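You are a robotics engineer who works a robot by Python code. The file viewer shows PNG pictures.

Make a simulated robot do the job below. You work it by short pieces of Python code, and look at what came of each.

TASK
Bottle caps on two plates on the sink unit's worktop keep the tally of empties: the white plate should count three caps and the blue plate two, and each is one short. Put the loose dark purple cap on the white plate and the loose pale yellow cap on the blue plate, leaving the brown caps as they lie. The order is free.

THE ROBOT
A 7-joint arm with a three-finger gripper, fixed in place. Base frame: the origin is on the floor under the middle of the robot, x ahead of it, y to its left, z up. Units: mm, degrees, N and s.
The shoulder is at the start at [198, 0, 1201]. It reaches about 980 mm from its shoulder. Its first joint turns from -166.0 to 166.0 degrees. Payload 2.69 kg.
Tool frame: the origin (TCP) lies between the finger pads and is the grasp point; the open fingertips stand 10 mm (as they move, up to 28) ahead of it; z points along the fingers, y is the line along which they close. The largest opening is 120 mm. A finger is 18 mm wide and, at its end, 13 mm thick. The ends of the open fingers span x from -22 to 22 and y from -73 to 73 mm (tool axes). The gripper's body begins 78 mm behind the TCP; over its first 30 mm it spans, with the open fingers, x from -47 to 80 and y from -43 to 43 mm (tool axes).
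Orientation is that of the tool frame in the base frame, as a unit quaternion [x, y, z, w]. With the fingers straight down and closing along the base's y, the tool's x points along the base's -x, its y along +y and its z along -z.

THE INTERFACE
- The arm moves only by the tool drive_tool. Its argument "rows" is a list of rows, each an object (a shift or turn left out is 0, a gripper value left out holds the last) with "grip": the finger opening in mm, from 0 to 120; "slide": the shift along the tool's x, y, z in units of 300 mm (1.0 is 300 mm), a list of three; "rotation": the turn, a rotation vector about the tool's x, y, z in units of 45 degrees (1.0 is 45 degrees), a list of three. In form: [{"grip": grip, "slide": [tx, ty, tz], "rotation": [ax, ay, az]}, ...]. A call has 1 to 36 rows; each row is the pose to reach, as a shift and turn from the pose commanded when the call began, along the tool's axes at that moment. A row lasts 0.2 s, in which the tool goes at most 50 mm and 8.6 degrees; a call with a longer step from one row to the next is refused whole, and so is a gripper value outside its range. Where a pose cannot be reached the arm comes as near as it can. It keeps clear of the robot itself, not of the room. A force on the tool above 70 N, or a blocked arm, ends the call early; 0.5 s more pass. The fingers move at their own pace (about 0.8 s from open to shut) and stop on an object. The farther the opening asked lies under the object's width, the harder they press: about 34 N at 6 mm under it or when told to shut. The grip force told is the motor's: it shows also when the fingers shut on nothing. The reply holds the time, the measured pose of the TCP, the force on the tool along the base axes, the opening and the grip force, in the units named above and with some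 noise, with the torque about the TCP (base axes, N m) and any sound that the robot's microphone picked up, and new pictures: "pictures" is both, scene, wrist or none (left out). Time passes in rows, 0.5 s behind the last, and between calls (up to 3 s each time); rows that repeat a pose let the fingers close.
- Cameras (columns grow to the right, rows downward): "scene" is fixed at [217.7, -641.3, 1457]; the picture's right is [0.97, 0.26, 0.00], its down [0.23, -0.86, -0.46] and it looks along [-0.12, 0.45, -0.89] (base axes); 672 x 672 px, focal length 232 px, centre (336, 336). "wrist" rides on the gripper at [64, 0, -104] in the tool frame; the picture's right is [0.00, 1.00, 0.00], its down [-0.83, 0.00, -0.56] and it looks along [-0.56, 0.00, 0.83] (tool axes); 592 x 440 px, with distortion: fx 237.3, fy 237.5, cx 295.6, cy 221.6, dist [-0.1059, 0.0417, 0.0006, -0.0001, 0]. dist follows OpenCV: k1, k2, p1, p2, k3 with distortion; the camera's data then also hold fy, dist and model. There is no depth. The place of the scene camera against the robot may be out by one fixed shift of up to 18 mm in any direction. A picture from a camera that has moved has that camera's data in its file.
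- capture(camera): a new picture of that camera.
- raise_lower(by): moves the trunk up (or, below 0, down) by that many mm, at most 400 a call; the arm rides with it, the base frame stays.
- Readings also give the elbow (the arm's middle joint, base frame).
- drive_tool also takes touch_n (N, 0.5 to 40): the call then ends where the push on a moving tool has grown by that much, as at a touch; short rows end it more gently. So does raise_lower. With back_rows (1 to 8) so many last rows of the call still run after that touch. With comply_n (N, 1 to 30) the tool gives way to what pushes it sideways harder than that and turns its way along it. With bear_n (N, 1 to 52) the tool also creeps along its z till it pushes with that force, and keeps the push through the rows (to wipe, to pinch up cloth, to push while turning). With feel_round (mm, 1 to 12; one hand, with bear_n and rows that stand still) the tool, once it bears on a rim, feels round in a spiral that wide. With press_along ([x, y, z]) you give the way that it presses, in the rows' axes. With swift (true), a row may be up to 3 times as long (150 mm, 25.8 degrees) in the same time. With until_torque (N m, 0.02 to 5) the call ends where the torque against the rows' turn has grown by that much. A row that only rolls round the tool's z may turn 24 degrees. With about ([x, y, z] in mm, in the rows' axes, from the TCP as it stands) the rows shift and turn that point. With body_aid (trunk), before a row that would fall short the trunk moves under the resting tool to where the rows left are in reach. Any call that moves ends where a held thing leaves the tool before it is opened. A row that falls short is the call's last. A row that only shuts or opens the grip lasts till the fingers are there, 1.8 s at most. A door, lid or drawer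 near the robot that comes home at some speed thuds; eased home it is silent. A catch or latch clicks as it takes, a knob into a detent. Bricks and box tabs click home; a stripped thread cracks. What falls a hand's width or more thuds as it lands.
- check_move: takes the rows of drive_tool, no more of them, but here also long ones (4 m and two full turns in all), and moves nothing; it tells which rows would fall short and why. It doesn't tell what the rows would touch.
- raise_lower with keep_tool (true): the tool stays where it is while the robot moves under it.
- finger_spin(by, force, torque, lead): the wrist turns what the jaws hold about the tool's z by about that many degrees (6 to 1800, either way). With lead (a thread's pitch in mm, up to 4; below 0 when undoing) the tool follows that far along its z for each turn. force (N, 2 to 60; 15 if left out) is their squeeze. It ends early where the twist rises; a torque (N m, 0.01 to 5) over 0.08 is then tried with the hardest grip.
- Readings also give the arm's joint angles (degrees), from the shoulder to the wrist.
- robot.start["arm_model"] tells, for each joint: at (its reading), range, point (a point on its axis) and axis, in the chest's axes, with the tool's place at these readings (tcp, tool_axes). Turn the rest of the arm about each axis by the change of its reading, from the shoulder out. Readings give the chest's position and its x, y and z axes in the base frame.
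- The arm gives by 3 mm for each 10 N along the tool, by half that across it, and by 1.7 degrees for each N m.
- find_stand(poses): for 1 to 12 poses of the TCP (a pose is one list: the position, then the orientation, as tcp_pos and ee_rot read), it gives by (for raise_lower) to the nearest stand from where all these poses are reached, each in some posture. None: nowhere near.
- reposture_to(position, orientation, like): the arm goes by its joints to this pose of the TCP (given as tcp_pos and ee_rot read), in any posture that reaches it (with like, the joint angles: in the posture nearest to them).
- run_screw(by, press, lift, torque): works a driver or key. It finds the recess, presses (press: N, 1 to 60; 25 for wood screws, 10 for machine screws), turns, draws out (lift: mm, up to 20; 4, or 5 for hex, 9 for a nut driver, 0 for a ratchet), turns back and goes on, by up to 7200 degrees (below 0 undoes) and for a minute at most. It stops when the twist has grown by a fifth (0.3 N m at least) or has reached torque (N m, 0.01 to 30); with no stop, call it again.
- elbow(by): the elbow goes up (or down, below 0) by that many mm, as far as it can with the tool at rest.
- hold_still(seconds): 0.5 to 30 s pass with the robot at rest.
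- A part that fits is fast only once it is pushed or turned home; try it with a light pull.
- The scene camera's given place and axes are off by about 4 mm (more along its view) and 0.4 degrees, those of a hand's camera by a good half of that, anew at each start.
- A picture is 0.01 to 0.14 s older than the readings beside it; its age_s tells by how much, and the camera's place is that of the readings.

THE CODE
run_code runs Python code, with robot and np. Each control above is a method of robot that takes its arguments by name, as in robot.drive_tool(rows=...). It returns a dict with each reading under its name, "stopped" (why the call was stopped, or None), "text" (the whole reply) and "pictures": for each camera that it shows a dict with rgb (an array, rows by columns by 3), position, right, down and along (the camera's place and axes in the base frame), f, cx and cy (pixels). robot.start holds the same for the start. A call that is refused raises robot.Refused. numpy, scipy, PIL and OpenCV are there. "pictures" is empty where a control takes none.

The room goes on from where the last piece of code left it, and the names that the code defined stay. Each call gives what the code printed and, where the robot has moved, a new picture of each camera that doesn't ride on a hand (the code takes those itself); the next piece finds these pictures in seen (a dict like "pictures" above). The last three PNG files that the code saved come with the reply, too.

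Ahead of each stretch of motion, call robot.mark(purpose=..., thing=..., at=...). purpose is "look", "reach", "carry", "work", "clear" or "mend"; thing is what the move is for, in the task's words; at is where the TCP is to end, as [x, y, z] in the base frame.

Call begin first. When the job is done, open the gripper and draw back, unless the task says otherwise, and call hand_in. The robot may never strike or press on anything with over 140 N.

Request:
begin()

```text
The code runs in /workdir/runs/start0.
time: 0.0
tcp_pos: [39.7, -392.2, 1185.0]
ee_rot: [0.0, 1.0, 0.001, 0.001]
force: [0.3, -0.3, -0.1]
moment: [0.03, -0.02, -0.01]
finger_gap: 119.8
finger_force: 0.1
joint angles: [111.7, 10.7, -0.4, 112.4, 0.1, 56.9, -112.2]
elbow: [158.1, -101.4, 1578.1]
trunk travel left (down, up): [-498.0, 88.0]
chest position: [197.3, -0.3, 1201.2]
chest axes: [[1.0, 0.0, -0.0001], [0.0, 1.0, 0.0005], [0.0001, -0.0005, 1.0]]
at 0 s; pictures: scene
```

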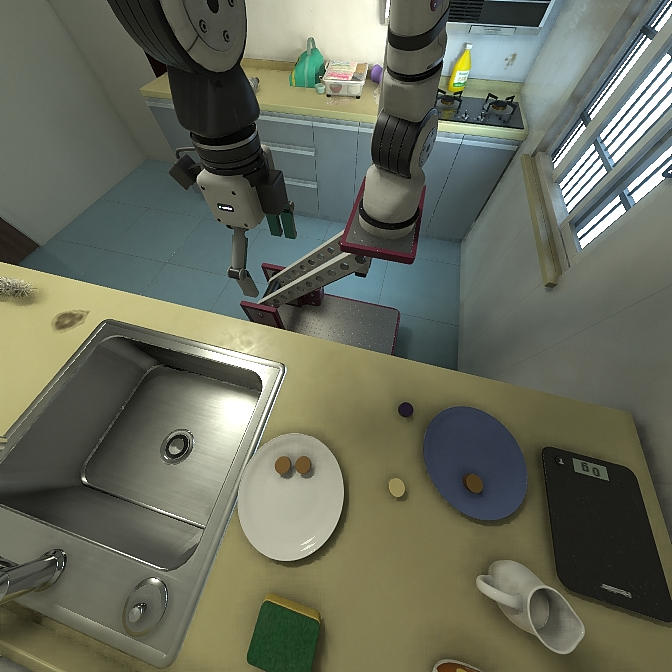

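```python
from PIL import Image
import cv2
print({k:v for k,v in robot.start.items() if k not in('pictures',)})
s=robot.capture(camera='scene'); w=robot.capture(camera='wrist')
S=s['pictures']['scene']; W=w['pictures']['wrist']
for P in (S,W): print({k:v for k,v in P.items() if k!='rgb'})
Image.fromarray(S['rgb'][370:610,220:560]).resize((1360,960),Image.BICUBIC).save('s.png')
Image.fromarray(W['rgb']).resize((1184,880),Image.BICUBIC).save('w.png')
```

```text
{'stopped': None, 'text': 'time: 0.0\ntcp_pos: [39.7, -392.2, 1185.0]\nee_rot: [0.0, 1.0, 0.001, 0.001]\nforce: [0.3, -0.3, -0.1]\nmoment: [0.03, -0.02, -0.01]\nfinger_gap: 119.8\nfinger_force: 0.1\njoint angles: [111.7, 10.7, -0.4, 112.4, 0.1, 56.9, -112.2]\nelbow: [158.1, -101.4, 1578.1]\ntrunk travel left (down, up): [-498.0, 88.0]\nchest position: [197.3, -0.3, 1201.2]\nchest axes: [[1.0, 0.0, -0.0001], [0.0, 1.0, 0.0005], [0.0001, -0.0005, 1.0]]', 'time': 0.0, 'tcp_pos': [39.7, -392.2, 1185.0], 'ee_rot': [0.0, 1.0, 0.001, 0.001], 'force': [0.3, -0.3, -0.1], 'moment': [0.03, -0.02, -0.01], 'finger_gap': 119.8, 'finger_force': 0.1, 'joint angles': [111.7, 10.7, -0.4, 112.4, 0.1, 56.9, -112.2], 'elbow': [158.1, -101.4, 1578.1], 'trunk travel left (down, up)': [-498.0, 88.0], 'chest position': [197.3, -0.3, 1201.2], 'chest axes': [[1.0, 0.0, -0.0001], [0.0, 1.0, 0.0005], [0.0001, -0.0005, 1.0]], 'arm_model': {'at': [111.71, 10.71, -0.4, 112.43, 0.08, 56.87, -112.16], 'range': [[-164.0, 164.0], [-84.0, 118.0], [-147.0, 147.0], [2.0, 147.0], [-164.0, 164.0], [-115.0, 115.0], [-172.0, 172.0]], 'point': [[-0.1, 0.5, -156.6], [-0.1, 0.6, 1.2], [-8.2, -19.7, 116.9], [-41.3, -102.1, 379.5], [-84.3, -207.9, 351.0], [-159.0, -391.4, 221.8], [-159.0, -391.4, 151.8]], 'axis': [[0.0001, -0.0005, -1.0], [0.9291, -0.3699, 0.0002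], [-0.0688, -0.1722, 0.9827], [0.9265, -0.3763, -0.0011], [-0.3157, -0.7758, -0.5463], [0.9262, -0.377, 0.0002], [0.0, -0.0004, -1.0]], 'slides': [False, False, False, False, False, False, False], 'tcp': [-159.0, -391.5, -13.6], 'tool_axes': [[-1.0, -0.0001, 0.0], [-0.0001, 1.0, -0.0004], [0.0, -0.0004, -1.0]]}}
{'position': array([ 217.7, -641.3, 1457. ]), 'right': array([0.966 , 0.2585, 0.    ]), 'down': array([ 0.2289, -0.8557, -0.4641]), 'along': array([-0.12  ,  0.4484, -0.8858]), 'f': 232.1, 'cx': 336.0, 'cy': 336.0, 'age_s': 0.038}
{'position': array([ -24.7, -391.7, 1288.1]), 'right': array([-4.e-03,  1.e+00,  5.e-04]), 'down': array([0.832 , 0.003 , 0.5548]), 'along': array([ 0.5548,  0.0026, -0.832 ]), 'f': 237.3, 'cx': 295.6, 'cy': 221.6, 'fy': 237.5, 'dist': array([-1.059e-01,  4.170e-02,  6.000e-04, -1.000e-04,  0.000e+00]), 'model': 'radial', 'age_s': 0.025}
at 0 s; pictures: s.png, w.png
```

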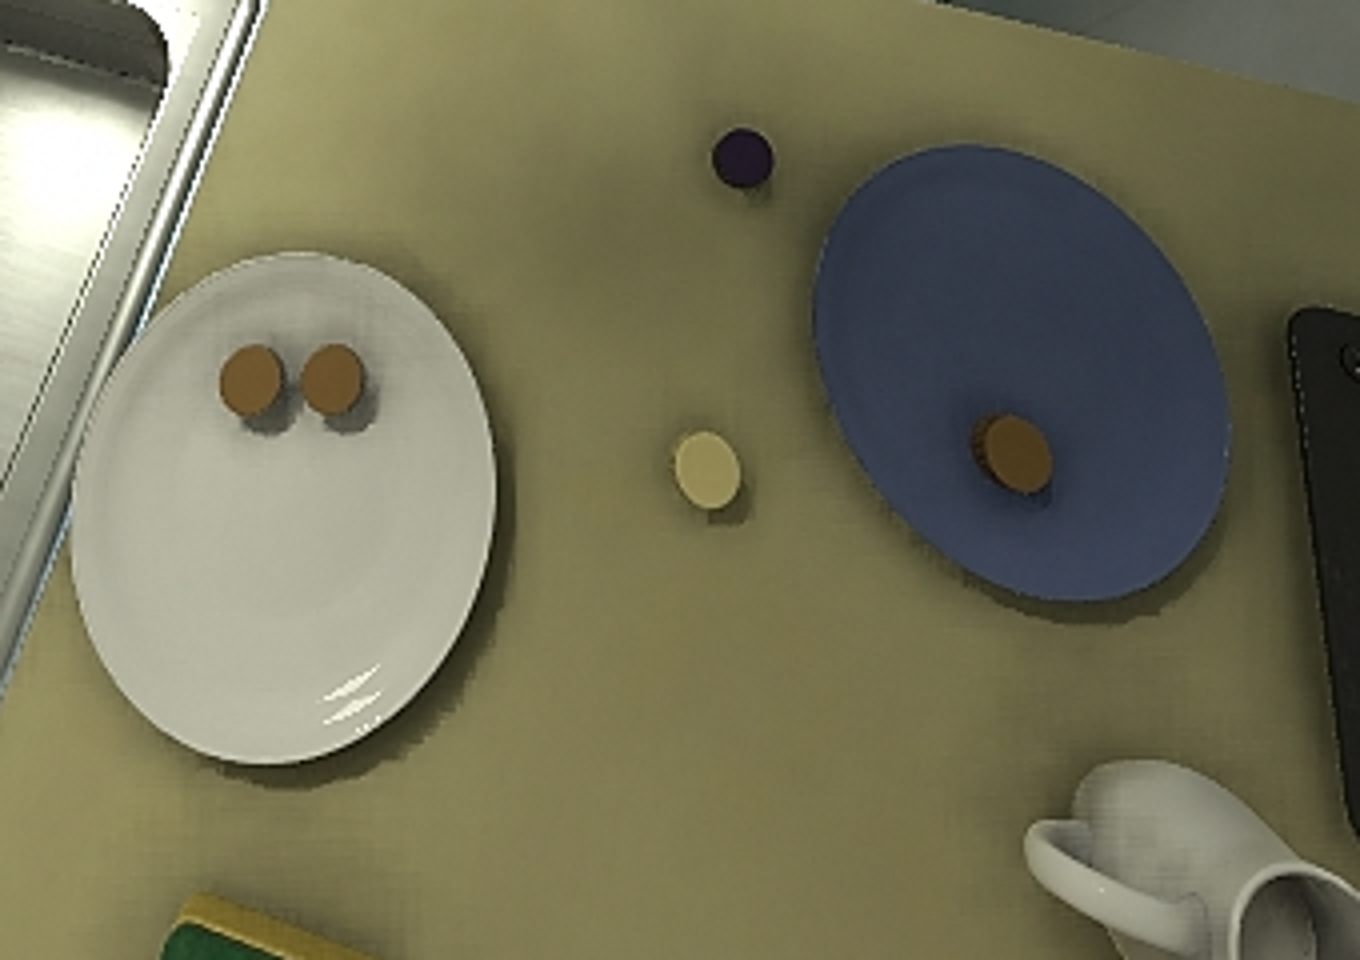

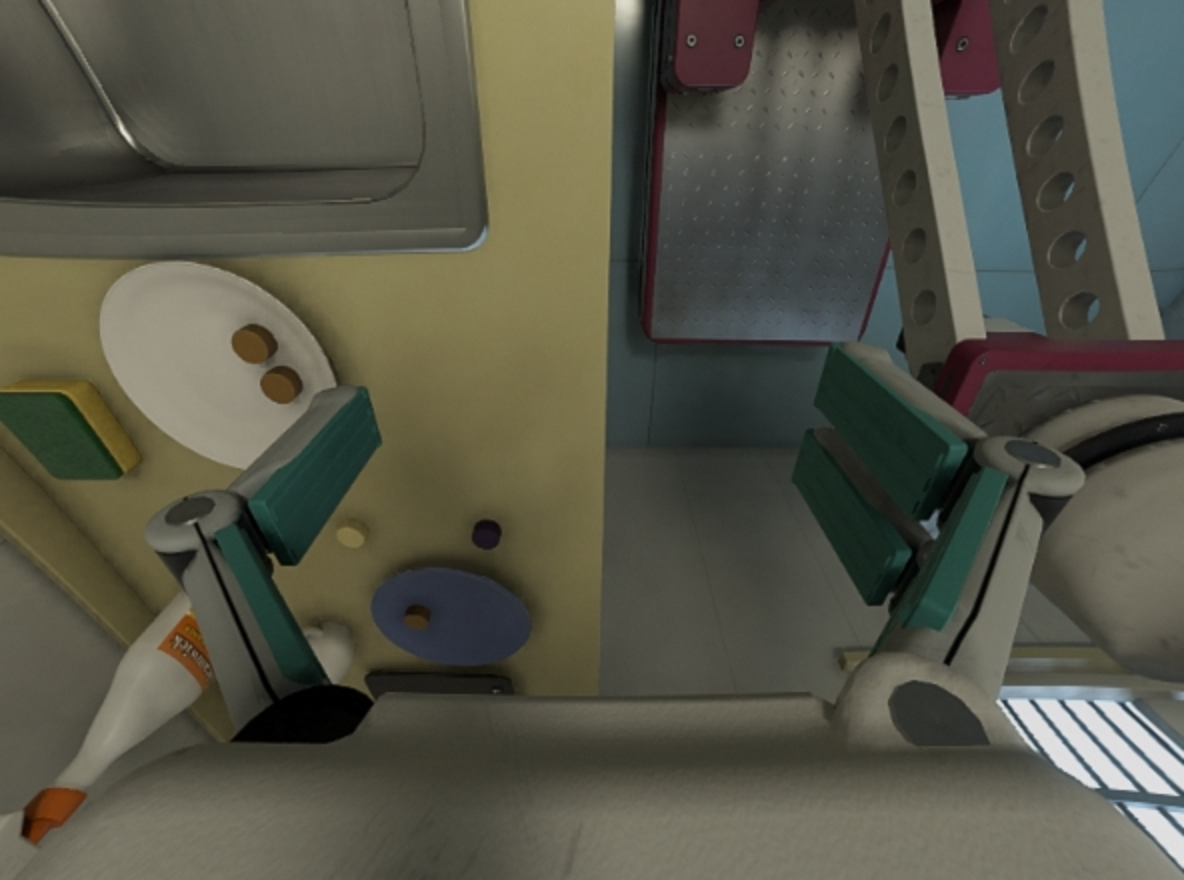

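```python
from scipy.spatial.transform import Rotation as Rot, Slerp
def ray(P,u,v):
    if 'dist' in P:
        K=np.array([[P['f'],0,P['cx']],[0,P['fy'],P['cy']],[0,0,1]])
        x,y=cv2.undistortPointsIter(np.array([[[u,v]]],float),K,np.array(P['dist']),None,None,(3,100,1e-9))[0,0]
    else: x,y=(u-P['cx'])/P['f'],(v-P['cy'])/P['f']
    d=x*P['right']+y*P['down']+P['along']
    return np.array(P['position']),d/np.linalg.norm(d)
def tri(*rs):
    A=sum(np.eye(3)-np.outer(d,d) for o,d in rs); b=sum((np.eye(3)-np.outer(d,d))@o for o,d in rs)
    p=np.linalg.solve(A,b); return p,[np.linalg.norm(np.cross(p-o,d)) for o,d in rs]
def onz(P,u,v,z):
    o,d=ray(P,u,v); return o+d*(z-o[2])/d[2]
def proj(P,p):
    q=np.array(p,float)-P['position']; c=np.array([q@P['right'],q@P['down'],q@P['along']])
    K=np.array([[P['f'],0,P['cx']],[0,P.get('fy',P['f']),P['cy']],[0,0,1]])
    return cv2.projectPoints(c.reshape(1,3),np.zeros(3),np.zeros(3),K,np.array(P.get('dist',np.zeros(5))))[0].ravel()
np.set_printoptions(precision=1,suppress=True)
sp=lambda x,y:(220+(x+.5)/4-.5,370+(y+.5)/4-.5)
wp=lambda x,y:((x+.5)/2-.5,(y+.5)/2-.5)
for n,a,b in [('purple',(744,158),(486,537)),('yellow',(708,470),(349,535)),('b1',(250,380),(251,344)),('b2',(332,379),(278,385)),('b3',(1019,453),(416,619))]:
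    print(n,*tri(ray(S,*sp(*a)),ray(W,*wp(*b))))
Image.fromarray(W['rgb'][240:350,150:290]).resize((1120,880),Image.BICUBIC).save('w.png')
Image.fromarray(S['rgb']).resize((1344,1344),Image.BICUBIC).save('s.png')
```

```text
purple [ 345.  -506.3  916.7] [np.float64(0.9864674117548005), np.float64(0.9864674117547042)]
yellow [ 345.4 -660.1  917.5] [np.float64(0.09837075497172679), np.float64(0.09837075497173017)]
b1 [ 117.2 -680.6  923.2] [np.float64(1.291925576484532), np.float64(1.2919255764845121)]
b2 [ 156.4 -669.8  923.2] [np.float64(0.7147636526323874), np.float64(0.7147636526323626)]
b3 [ 490.6 -613.9  920.7] [np.float64(0.41163431445422016), np.float64(0.41163431445422294)]
at 0 s; pictures: w.png, s.png
```

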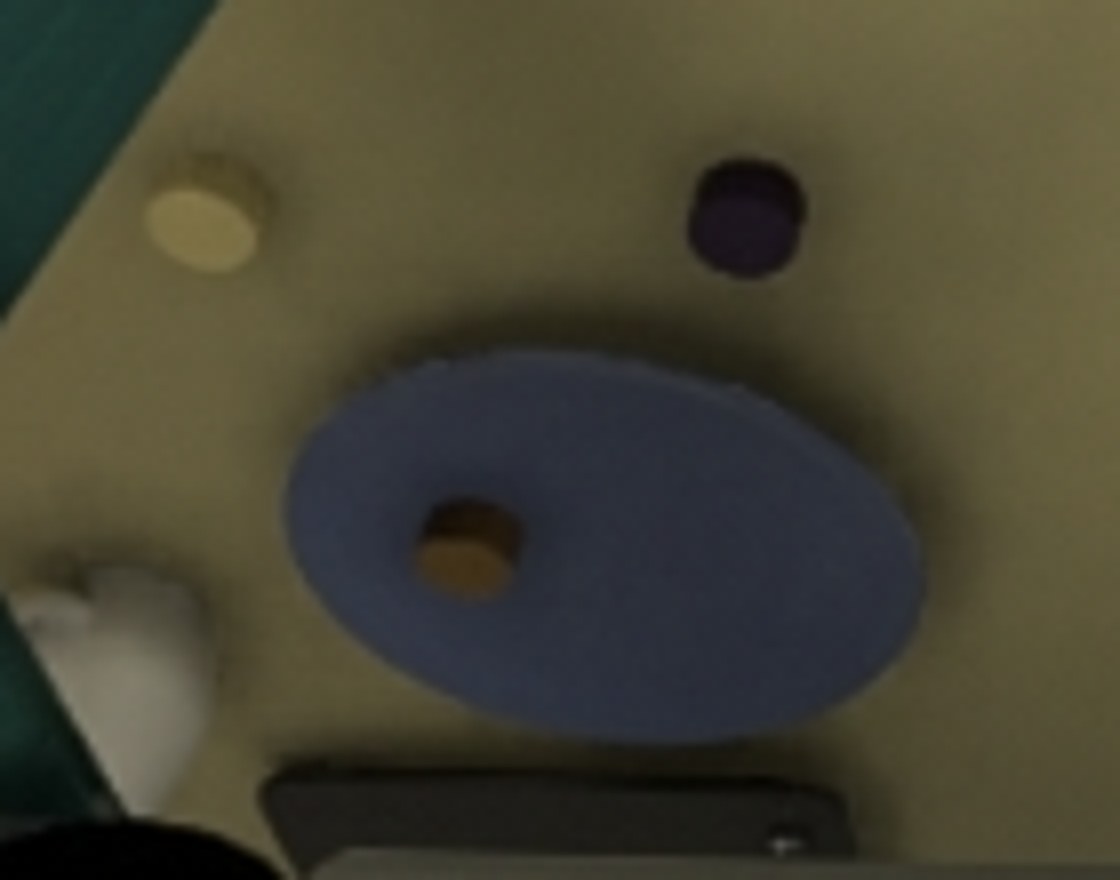

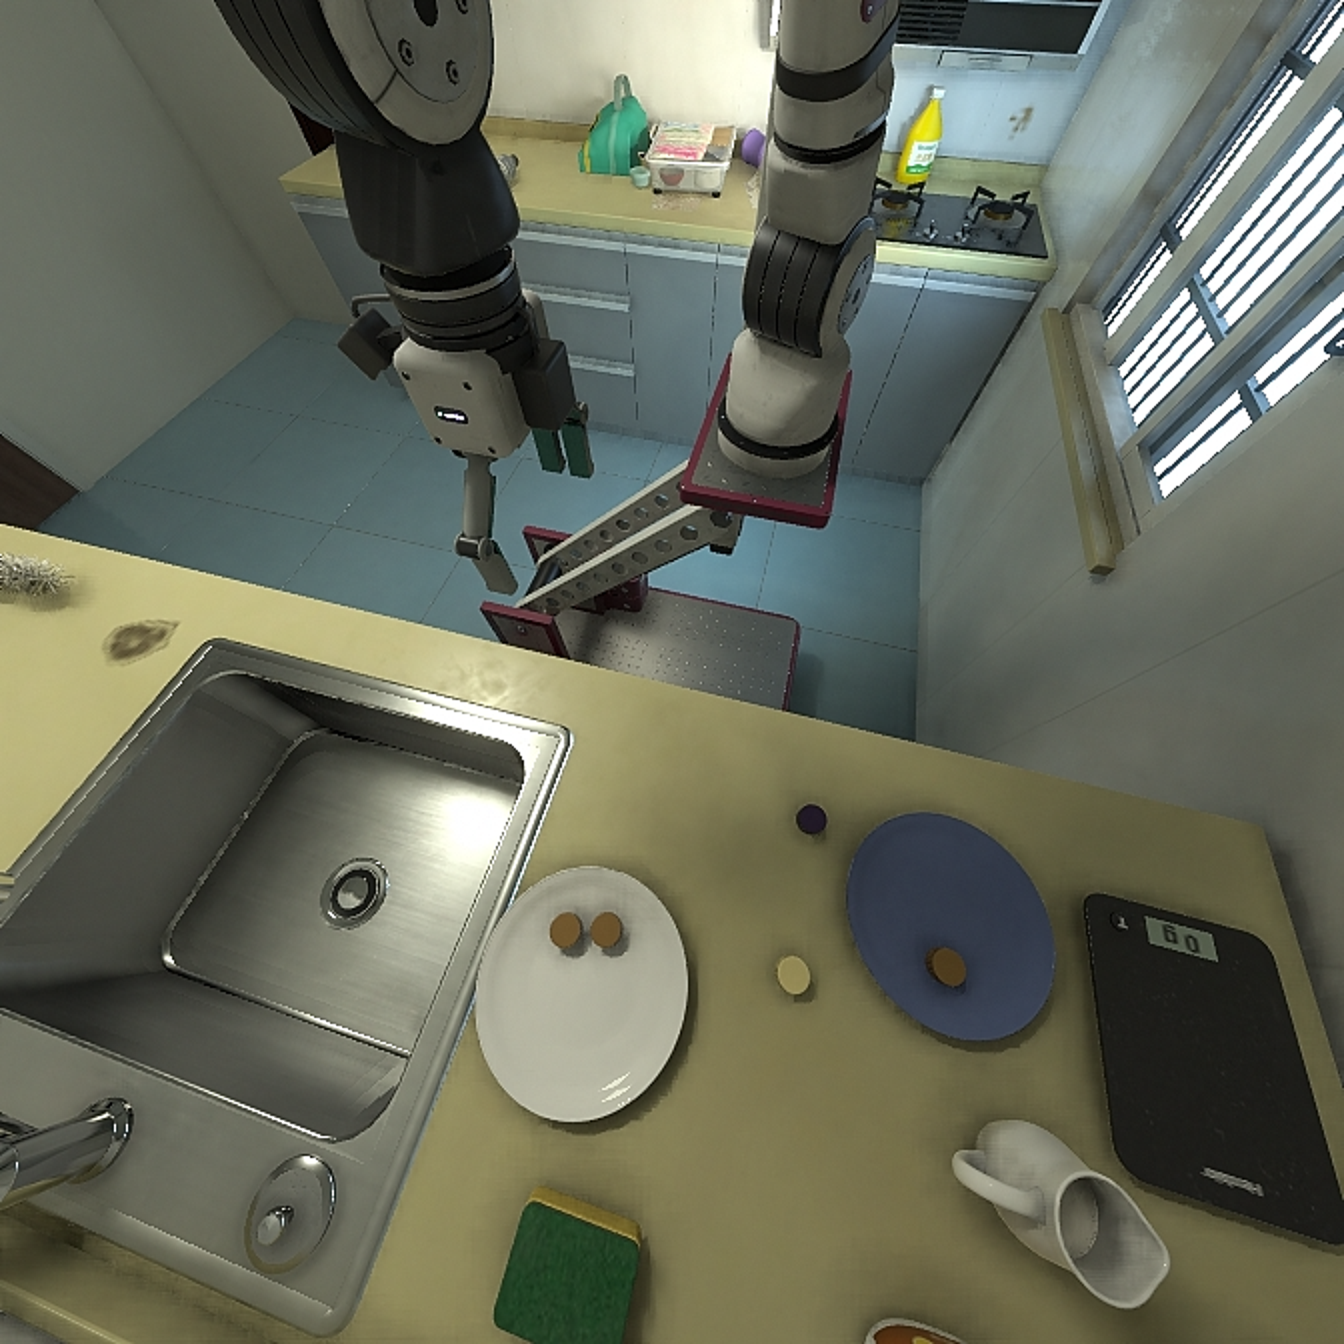

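```python
def circ(pts):
    pts=np.array(pts)[:,:2]; A=np.c_[2*pts,np.ones(len(pts))]; b=(pts**2).sum(1)
    c=np.linalg.lstsq(A,b,rcond=None)[0]; r=np.sqrt(c[2]+c[0]**2+c[1]**2); return c[:2],round(r,1),np.round(np.std(np.linalg.norm(pts-c[:2],axis=1)),2)
for z in (910,920,930):
    print(z,'white',circ([onz(S,*sp(*p),z) for p in [(300,251),(497,490),(270,765),(71,520),(440,320),(420,695),(130,690),(130,340)]]),
      circ([onz(W,*wp(*p),z) for p in [(170,262),(99,320),(240,467),(150,418),(300,325),(334,380)]]))
    print(z,'blue',circ([onz(S,*sp(*p),z) for p in [(965,144),(813,320),(1080,601),(1231,430),(1160,250),(880,495)]]),
      circ([onz(W,150+(x+.5)/8-.5,240+(y+.5)/8-.5,z) for x,y in [(285,510),(540,347),(926,580),(660,744),(800,420),(400,665)]]))
print('purple',circ([onz(S,*sp(*p),917) for p in [(712,158),(775,158),(743,127),(744,189)]]))
print('yellow',circ([onz(S,*sp(*p),917) for p in [(675,465),(741,475),(704,432),(712,509)]]))
print('sink corner',tri(ray(S,286,365.5),ray(W,*wp(484,245))))
print('scale corner',tri(ray(S,543,448),ray(W,*wp(511,679))))
Rd=Rot.from_quat([0,1,0,0])
cmd={'p':np.array(robot.start['tcp_pos']),'R':Rot.from_quat(robot.start['ee_rot']),'g':120}
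def mkrows(pts,R=None,g=None):
    R=R or cmd['R']; n=len(pts); rv=(cmd['R'].inv()*R).as_rotvec(degrees=True); rows=[]
    for i,p in enumerate(pts):
        f=(i+1)/n; f=f*f*(3-2*f)
        r={'slide':(cmd['R'].inv().apply(np.array(p)-cmd['p'])/300).tolist(),'rotation':(rv*f/45).tolist()}
        if g is not None: r['grip']=float(g[i] if np.ndim(g) else g)
        rows.append(r)
    return rows
from math import comb
def bez(ctrl,step=40,nmin=3):
    c=np.array([cmd['p']]+[np.array(x,float) for x in ctrl]); k=len(c)-1; t=np.linspace(0,1,400)
    P=sum(comb(k,i)*np.outer(t**i*(1-t)**(k-i),c[i]) for i in range(k+1))
    s=np.r_[0,np.cumsum(np.linalg.norm(np.diff(P,axis=0),axis=1))]
    n=max(nmin,int(np.ceil(1.5*s[-1]/step))); u=np.arange(1,n+1)/n; u=u*u*(3-2*u)*s[-1]
    return np.array([np.interp(u,s,P[:,j]) for j in range(3)]).T
def go(pts,R=None,g=None,**kw):
    r=robot.drive_tool(rows=mkrows(pts,R,g),**kw)
    if R is not None: cmd['R']=R
    cmd['p']=np.array(r['tcp_pos'] if r['stopped'] else pts[-1],float)
    print(r['text']); return r
print(robot.find_stand(poses=[[345,-506,930,0,1,0,0],[345,-660,930,0,1,0,0],[145,-740,930,0,1,0,0],[480,-550,930,0,1,0,0]])['text'])
pts=bez([[300,-490,1130],[345,-506,1000]])
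print(robot.check_move(rows=mkrows(pts,Rd,56))['text'])
```

```text
910 white (array([ 146.4, -718.2]), np.float64(104.7), np.float64(1.43)) (array([ 157.3, -729.2]), np.float64(104.4), np.float64(0.67))
910 blue (array([ 495.1, -566.2]), np.float64(104.7), np.float64(0.34)) (array([ 508. , -573.5]), np.float64(105.0), np.float64(0.85))
920 white (array([ 147.7, -716.8]), np.float64(102.8), np.float64(1.4)) (array([ 152.5, -720.3]), np.float64(101.6), np.float64(0.65))
920 blue (array([ 490. , -567.6]), np.float64(102.8), np.float64(0.33)) (array([ 494. , -568.7]), np.float64(102.2), np.float64(0.83))
930 white (array([ 149. , -715.4]), np.float64(100.9), np.float64(1.38)) (array([ 147.7, -711.4]), np.float64(98.9), np.float64(0.63))
930 blue (array([ 484.9, -569. ]), np.float64(100.9), np.float64(0.33)) (array([ 479.9, -563.9]), np.float64(99.5), np.float64(0.81))
purple (array([ 343.9, -507. ]), np.float64(17.4), np.float64(0.35))
yellow (array([ 345.6, -660. ]), np.float64(16.0), np.float64(0.09))
sink corner (array([  45. , -475. ,  907.6]), [np.float64(1.6519051606057522), np.float64(1.6519051606056487)])
scale corner (array([ 636., -509.,  915.]), [np.float64(2.6646089109849984), np.float64(2.6646089109850735)])
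by: None
every row is in reach
at 0 s; pictures: scene
```

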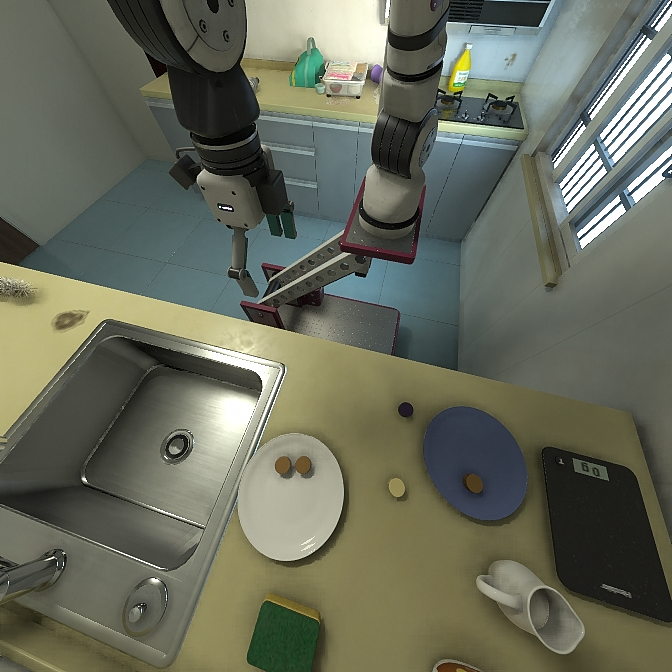

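```python
for p in [[345,-506,930],[345,-660,930],[345,-660,1000],[145,-740,935],[145,-740,1000],[150,-720,935],[150,-720,990],[190,-710,935],[190,-710,990],[480,-550,935],[480,-550,990]]:
    print(p,robot.find_stand(poses=[p+[0,1,0,0]])['text'],'|',robot.check_move(rows=mkrows([p],Rd,56))['text'])
```

```text
[345, -506, 930] by: 0.0 | every row is in reach
[345, -660, 930] by: -100.0 | every row is in reach
[345, -660, 1000] by: 0.0 | every row is in reach
[145, -740, 935] by: None | every row is in reach
[145, -740, 1000] by: None | every row is in reach
[150, -720, 935] by: None | every row is in reach
[150, -720, 990] by: None | every row is in reach
[190, -710, 935] by: None | every row is in reach
[190, -710, 990] by: None | every row is in reach
[480, -550, 935] by: -100.0 | every row is in reach
[480, -550, 990] by: -100.0 | every row is in reach
at 0 s; pictures: scene
```

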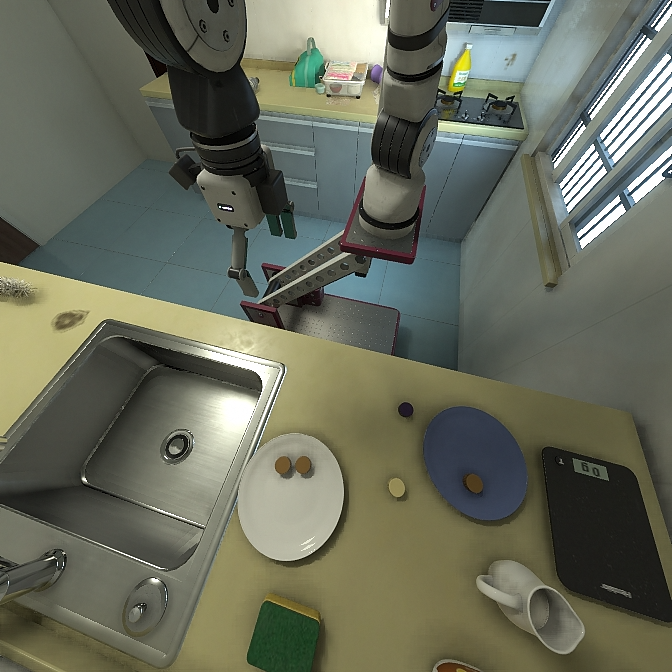

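```python
yaw=lambda a:Rot.from_euler('z',a,degrees=True)*Rd
robot.mark(purpose='reach',thing='dark purple cap',at=[345,-506,930])
pts=bez([[300,-490,1130],[345,-506,1060],[345,-506,985]],step=44)
g=np.interp(np.arange(len(pts)),[0,len(pts)-4],[112,56])
r=go(pts,yaw(-30),g,pictures='both')
W1=robot.capture(camera='wrist')['pictures']['wrist']; S1=robot.capture(camera='scene')['pictures']['scene']
Image.fromarray(W1['rgb']).resize((1184,880),Image.BICUBIC).save('w.png')
print(proj(W1,[345,-506,917])*2)
```

```text
time: 4.0
tcp_pos: [342.5, -505.2, 986.4]
ee_rot: [0.257, 0.966, -0.002, -0.001]
force: [-0.4, 0.0, 0.2]
moment: [0.01, 0.0, 0.01]
finger_gap: 56.3
finger_force: 0.0
joint angles: [75.3, 40.2, 1.7, 102.3, -2.1, 37.4, -42.4]
elbow: [271.0, -273.7, 1478.1]
joints allow a turn about the tool's z of: [260.0, -180.0]
trunk travel left (down, up): [-498.0, 88.0]
chest position: [197.8, -0.7, 1200.9]
chest axes: [[1.0, 0.0, -0.0003], [0.0, 1.0, 0.0008], [0.0003, -0.0008, 1.0]]
[592.9 335.8]
at 4 s; pictures: scene, w.png
```

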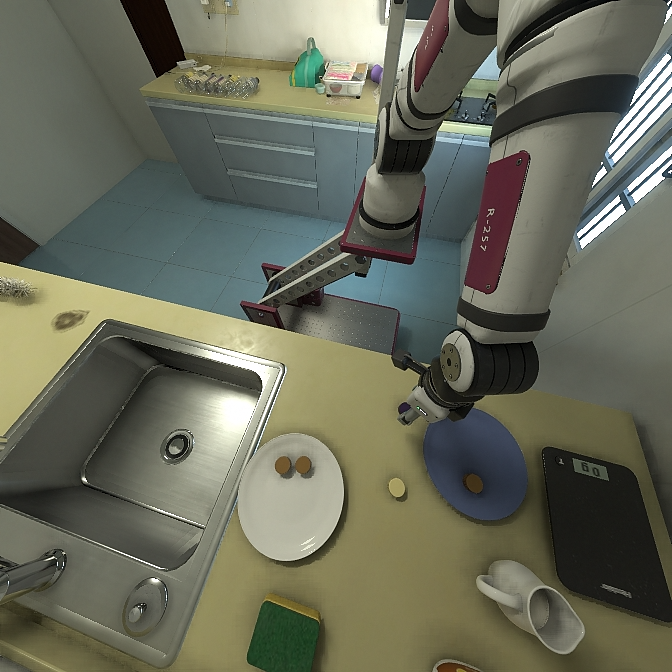

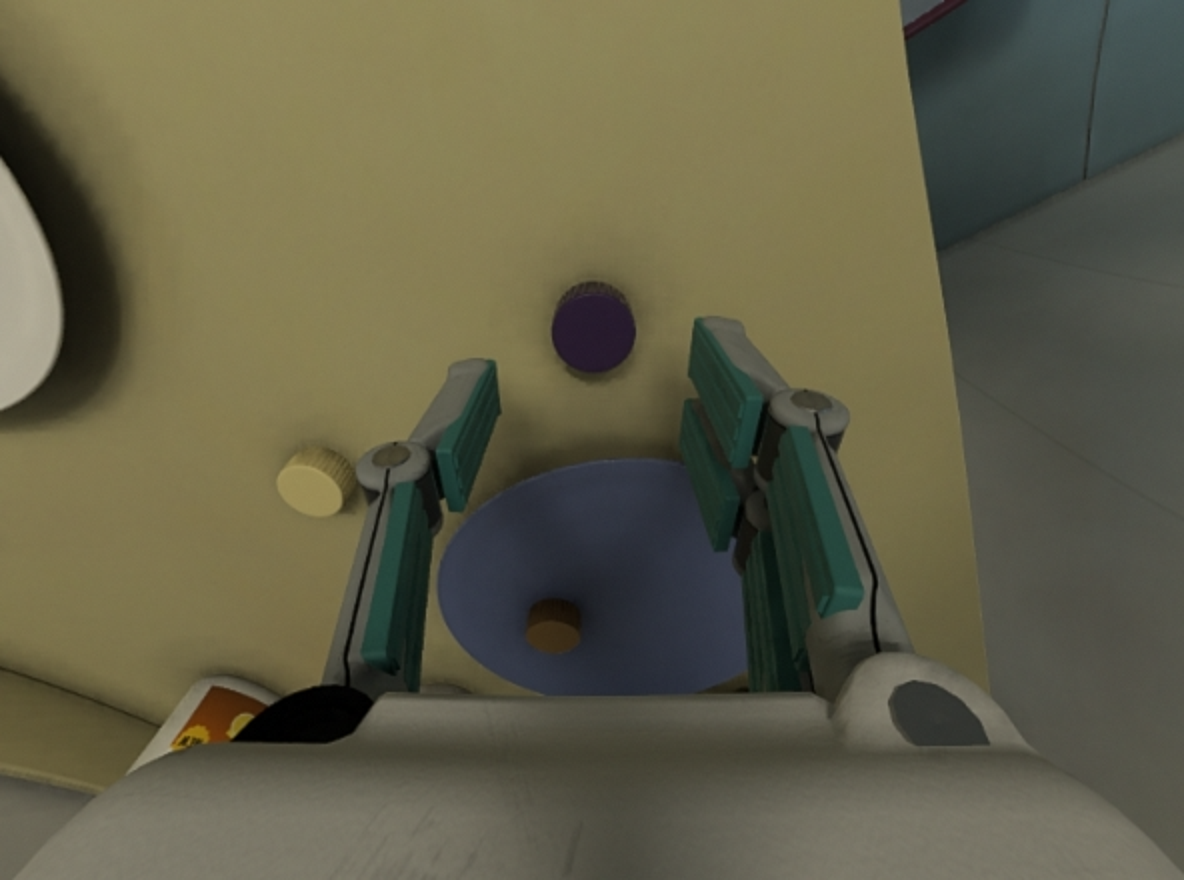

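```python
c=robot.capture(camera='wrist'); W1=c['pictures']['wrist']; print(c['text'])
z8=lambda x,y:(150+(x+.5)/8-.5,240+(y+.5)/8-.5)
for n,a,b,cc in [('purple',(744,158),(744,236),(593.5,333)),('yellow',(708,470),(202,230),(311,491)),('b3',(1019,453),(465,568),(553,635))]:
    print(n,tri(ray(S,*sp(*a)),ray(W,*z8(*b)),ray(W1,*wp(*cc))),tri(ray(W,*z8(*b)),ray(W1,*wp(*cc))))
# fingertips in tool frame
def totool(c,p): return Rot.from_quat(c['ee_rot']).inv().apply(p-np.array(c['tcp_pos']))
def fing(c,u,v,y):
    o,d=ray(c['pictures']['wrist'],u,v); a=totool(c,o); b=totool(c,o+d)-a
    return a+b*(y-a[1])/b[1]
for p,y in [((496,362),-28.15),((500,413),-28.15),((696,319),28.15),((688,375),28.15),((685,402),28.15),((680,446),28.15)]:
    print(fing(c,*wp(*p),y))
Image.fromarray(W1['rgb'][125:275,215:385]).resize((1360,1200),Image.BICUBIC).save('w.png')
Image.fromarray(W1['rgb'][205:340,125:305]).resize((1440,1080),Image.BICUBIC).save('w2.png')
```

```text
taken
purple (array([ 344.2, -506. ,  918.9]), [np.float64(1.6254190526272225), np.float64(1.4991528816987085), np.float64(1.3164660411869382)]) (array([ 341.8, -504.3,  923.2]), [np.float64(0.0819959913305487), np.float64(0.08199599133053674)])
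yellow (array([ 344.2, -658.8,  921. ]), [np.float64(1.1495257748486671), np.float64(1.7355378472738177), np.float64(1.3629707399029651)]) (array([ 341.6, -654.9,  924.7]), [np.float64(0.2146448251605691), np.float64(0.21464482516063513)])
b3 (array([ 488.6, -613.5,  925.3]), [np.float64(0.3397629215867567), np.float64(0.9434071891143946), np.float64(0.6552742359830291)]) (array([ 481.9, -609.6,  930.3]), [np.float64(0.09527535583219994), np.float64(0.09527535583208797)])
Traceback (most recent call last):
  File "code6", line 12, in <module>
    print(fing(c,*wp(*p),y))
          ~~~~^^^^^^^^^^^^^
  File "code6", line 9, in fing
    o,d=ray(c['pictures']['wrist'],u,v); a=totool(c,o); b=totool(c,o+d)-a
                                           ~~~~~~^^^^^
  File "code6", line 7, in totool
    def totool(c,p): return Rot.from_quat(c['ee_rot']).inv().apply(p-np.array(c['tcp_pos']))
                                          ~^^^^^^^^^^
KeyError: 'ee_rot'
at 4 s; pictures: none, as the robot has not moved
```

```python
print(W1['position'],r['pictures']['wrist']['position'])
for p,y in [((496,362),-28.15),((500,413),-28.15),((696,319),28.15),((688,375),28.15),((685,402),28.15),((680,446),28.15)]:
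    print(fing(r,*wp(*p),y))
Image.fromarray(W1['rgb'][125:275,215:385]).resize((1360,1200),Image.BICUBIC).save('w.png')
Image.fromarray(W1['rgb'][205:340,125:305]).resize((1440,1080),Image.BICUBIC).save('w2.png')
```

```text
[ 287.7 -473.6 1089.7] [ 287.7 -473.6 1089.7]
[  6.1 -28.2  25.9]
[ -9.9 -28.1  23.4]
[21.3 28.2 20.4]
[ 3.9 28.1 22. ]
[-4.8 28.1 21.5]
[-20.2  28.1  20.8]
at 4 s; pictures: w.png, w2.png
```

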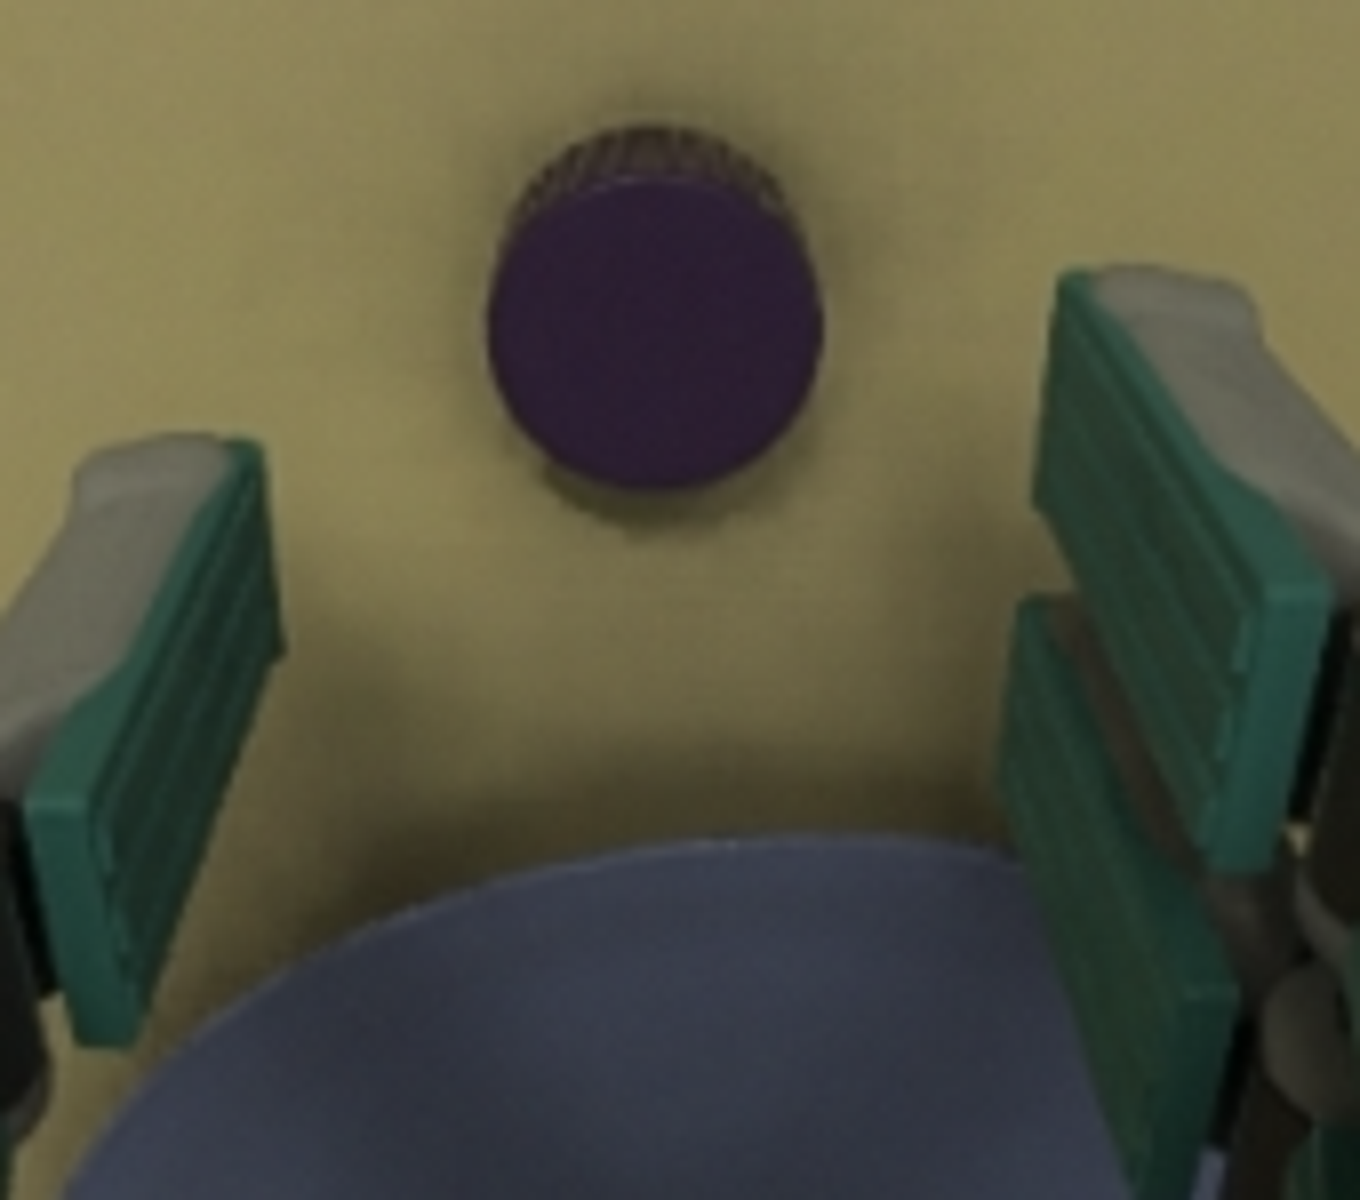

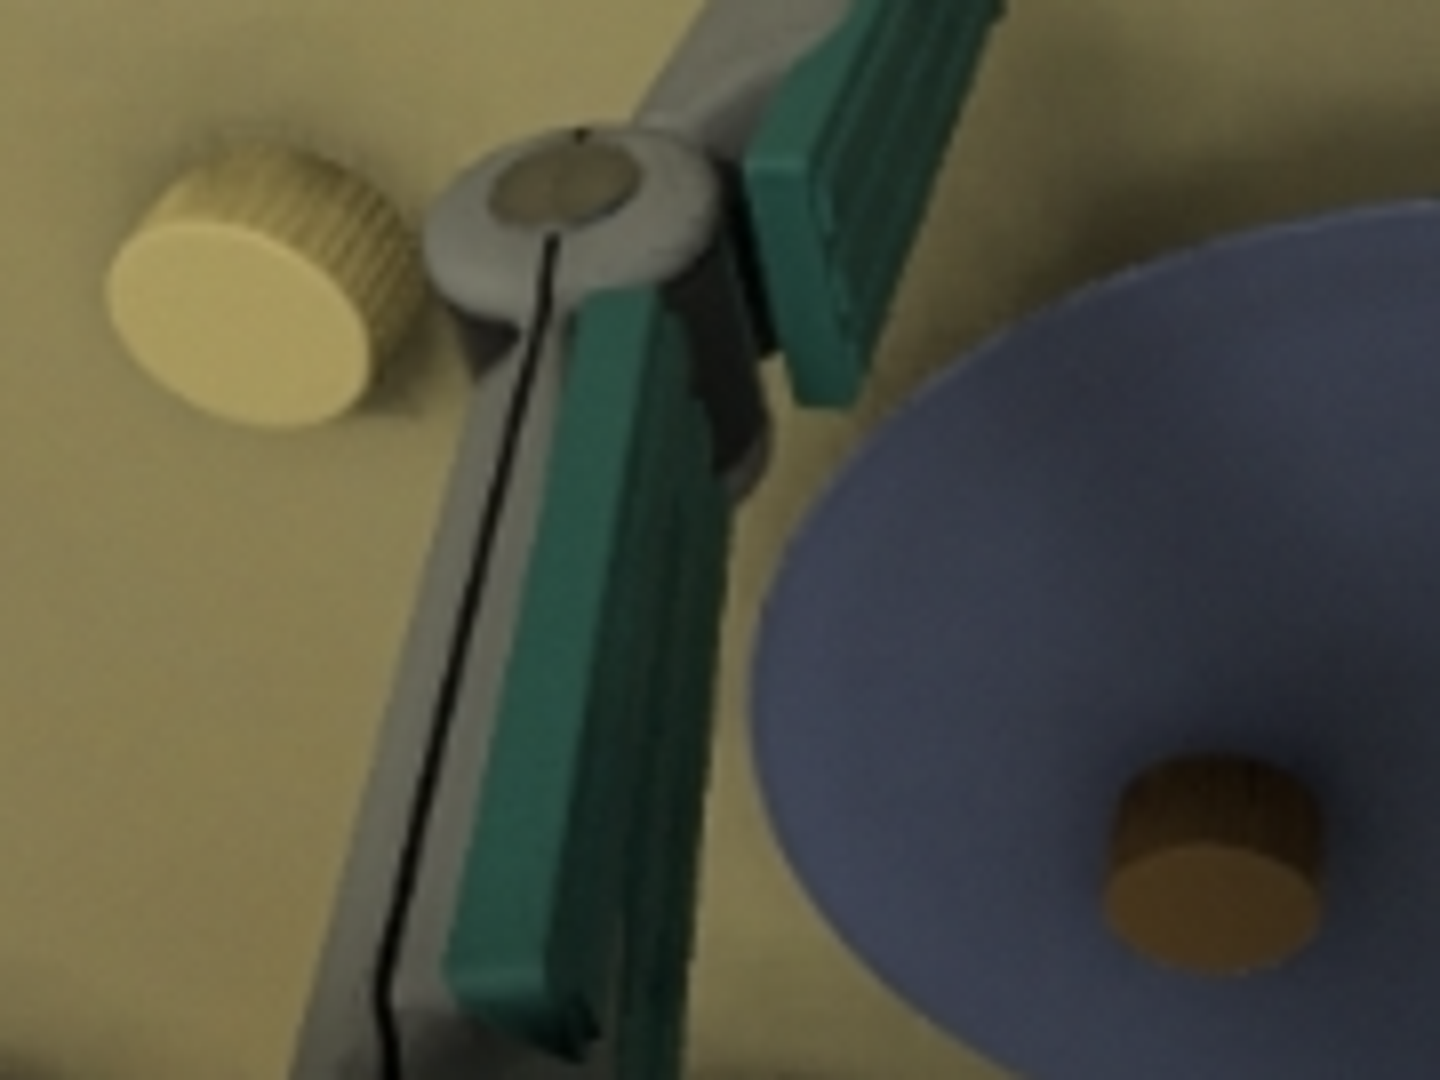

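```python
a8=lambda x,y:(215+(x+.5)/8-.5,125+(y+.5)/8-.5)
b8=lambda x,y:(125+(x+.5)/8-.5,205+(y+.5)/8-.5)
def capfit(P,f,top,bot,zt):
    c,rad,e=circ([onz(P,*f(*p),zt) for p in top])
    zs=np.arange(zt-30,zt,.1)
    zb=[zs[np.argmin([abs(np.linalg.norm(onz(P,*f(*p),z)[:2]-c)-rad) for z in zs])] for p in bot]
    print(zt,c,rad,e,np.array(zb))
for zt in (919,923):
    capfit(W1,a8,[(655,178),(486,325),(823,325),(655,491),(535,215),(775,215)],[(652,126)],zt)
    capfit(W1,b8,[(107,290),(200,221),(371,350),(280,426),(320,265),(160,385)],[(260,146),(385,195)],zt)
    capfit(W1,b8,[(1105,905),(1323,905),(1215,843),(1215,975)],[(1220,752)],zt+6)
```

```text
919 [ 343.6 -505.3] 15.8 0.3 [903.]
919 [ 343.5 -662.4] 16.1 0.3 [903.7 902.9]
925 [ 490.5 -615.2] 16.3 0.26 [908.9]
923 [ 342.3 -504.5] 15.5 0.29 [907.7]
923 [ 342.2 -658. ] 15.8 0.29 [908.2 907.4]
929 [ 485.6 -611.8] 15.9 0.26 [913.3]
at 4 s; pictures: none, as the robot has not moved
```

```python
cmd['p']=np.array(r['tcp_pos'])
pts=bez([[342.5,-504.5,937]],step=20)
r=go(pts,None,np.linspace(53,46,len(pts)),pictures='wrist')
W2=robot.capture(camera='wrist')['pictures']['wrist']
Image.fromarray(W2['rgb'][125:275,215:385]).resize((1360,1200),Image.BICUBIC).save('w.png')
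```

```text
time: 5.4
tcp_pos: [344.7, -505.2, 938.1]
ee_rot: [0.257, 0.966, 0.0, 0.0]
force: [0.0, 2.0, 4.8]
moment: [0.23, -0.04, 0.0]
finger_gap: 45.7
finger_force: 1.5
joint angles: [75.0, 45.5, 1.6, 102.2, -2.1, 32.2, -42.3]
elbow: [279.1, -301.6, 1446.2]
joints allow a turn about the tool's z of: [270.0, -180.0]
trunk travel left (down, up): [-498.0, 88.0]
chest position: [197.8, -0.4, 1200.9]
chest axes: [[1.0, 0.0, -0.0003], [0.0, 1.0, 0.0006], [0.0003, -0.0006, 1.0]]
at 5 s; pictures: scene, w.png
```

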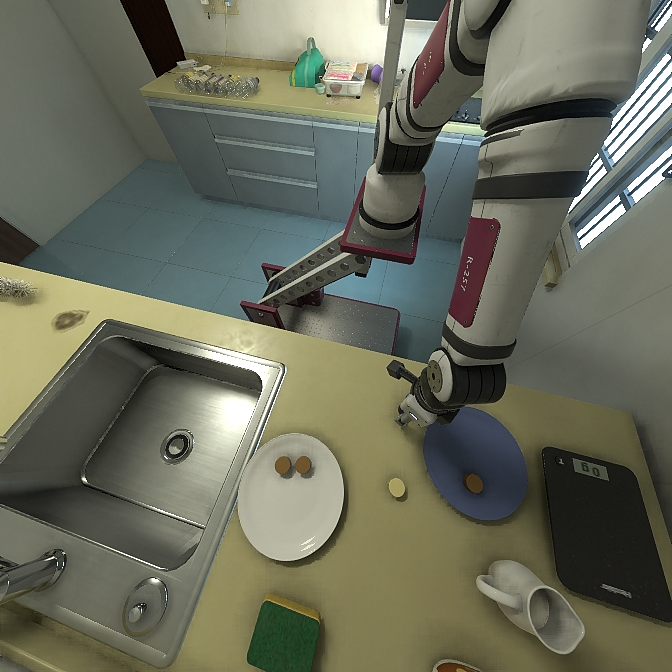

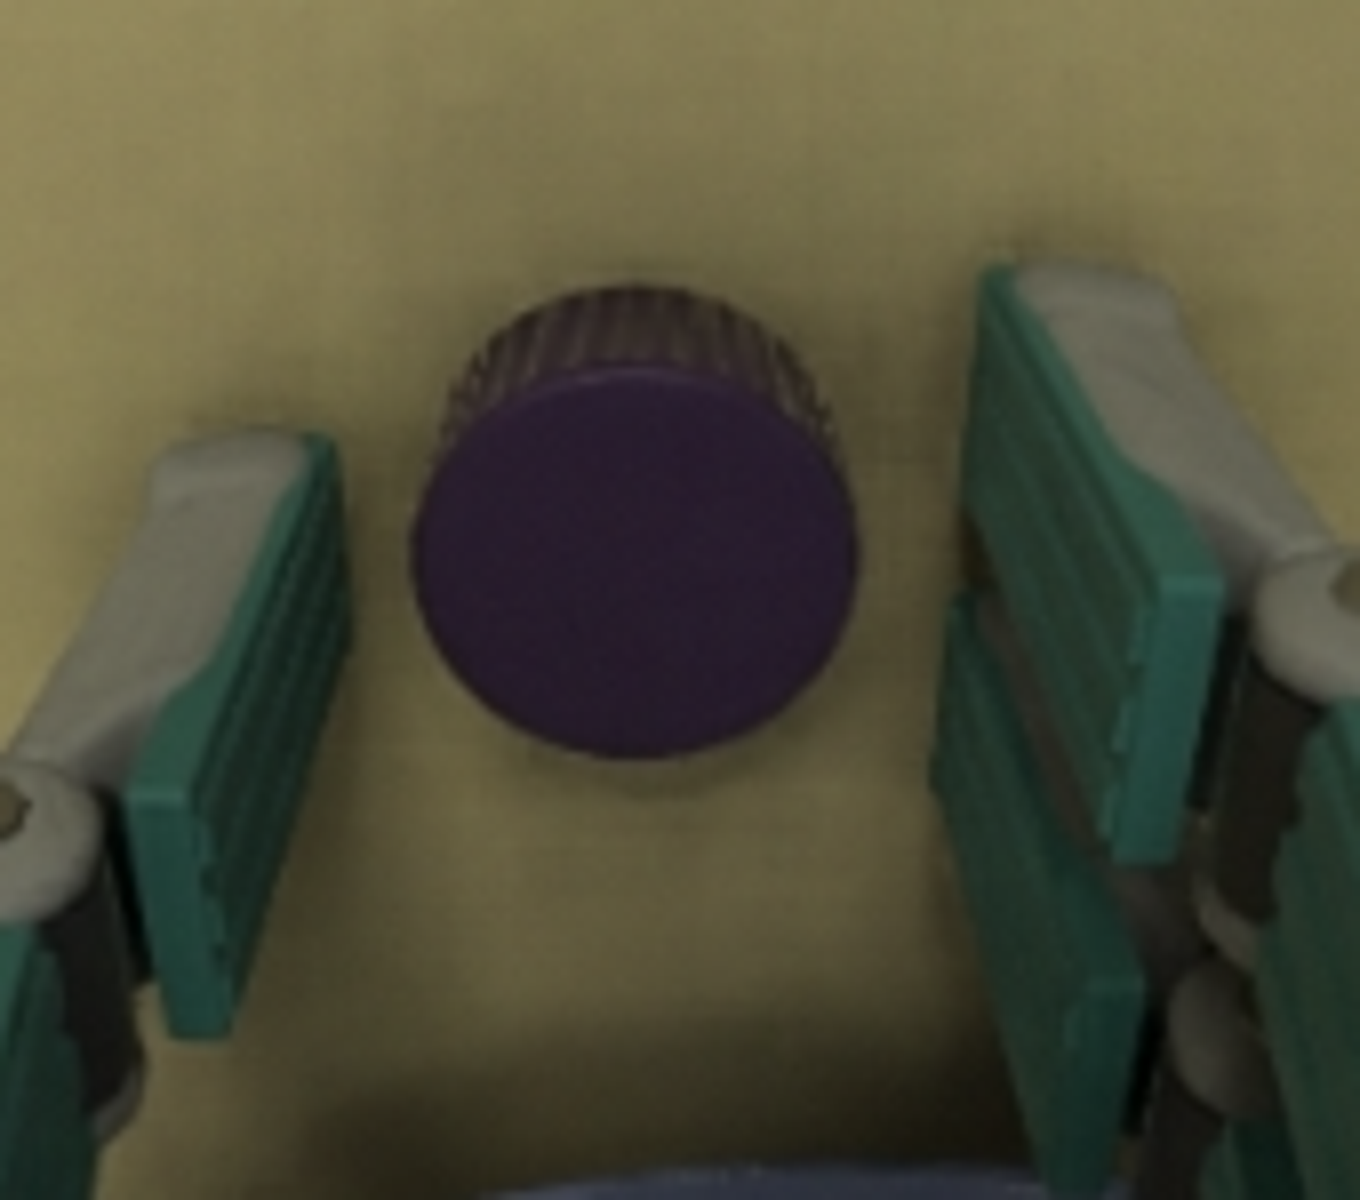

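```python
print(W2['position'],r['pictures']['wrist']['position'])
for zt in (921,924,927,930):
    capfit(W1,a8,[(655,178),(486,325),(823,325),(655,491),(535,215),(775,215)],[(652,126)],zt)
    capfit(W2,a8,[(635,367),(411,555),(860,555),(637,760),(480,420),(790,420)],[(637,285)],zt)
for p,y in [((333,437),-22.85),((353,640),-22.85),((982,268),22.85),((958,500),22.85),((950,598),22.85),((930,785),22.85)]:
    print(fing(r,*a8(*p),y))
```

```text
[ 289.4 -473.4 1041.7] [ 289.4 -473.4 1041.7]
921 [ 343.  -504.9] 15.7 0.29 [905.6]
921 [ 344.3 -505.5] 15.9 0.11 [905.]
924 [ 342.  -504.3] 15.4 0.29 [908.7]
924 [ 343.  -504.7] 15.5 0.11 [908.4]
927 [ 341.  -503.8] 15.1 0.28 [911.9]
927 [ 341.6 -503.9] 15.2 0.11 [912.]
930 [ 340.  -503.2] 14.8 0.28 [915.1]
930 [ 340.2 -503.1] 14.8 0.1 [915.4]
[  6.9 -22.9  26. ]
[-10.8 -22.9  26.8]
[21.8 22.9 20.7]
[ 4.4 22.9 21.1]
[-3.2 22.9 20.3]
[-20.1  22.9  20.5]
at 5 s; pictures: none, as the robot has not moved
```

```python
cmd['p']=np.array([344.7,-505.3,936.6])
robot.mark(purpose='reach',thing='dark purple cap',at=[341.4,-503.8,941.5])
t=[341.4,-503.8,941.5]
r=go([t,t,t],None,[40,23,23],pictures='wrist')
W3=robot.capture(camera='wrist')['pictures']['wrist']
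Image.fromarray(W3['rgb'][125:275,215:385]).resize((1360,1200),Image.BICUBIC).save('w.png')
```

```text
time: 6.4
tcp_pos: [339.8, -504.7, 941.6]
ee_rot: [0.257, 0.966, 0.001, -0.001]
force: [0.9, -0.2, 0.0]
mean force: [-0.27, 0.13, 0.04]
moment: [0.01, -0.01, -0.01]
finger_gap: 30.1
finger_force: 33.2
joint angles: [75.4, 45.0, 1.7, 102.6, -2.1, 32.5, -42.7]
elbow: [277.7, -294.5, 1455.5]
joints allow a turn about the tool's z of: [270.0, -180.0]
trunk travel left (down, up): [-498.0, 88.0]
chest position: [199.6, -0.1, 1200.4]
chest axes: [[1.0, 0.0, -0.0003], [0.0, 1.0, 0.0009], [0.0003, -0.0009, 1.0]]
at 6 s; pictures: scene, w.png
```

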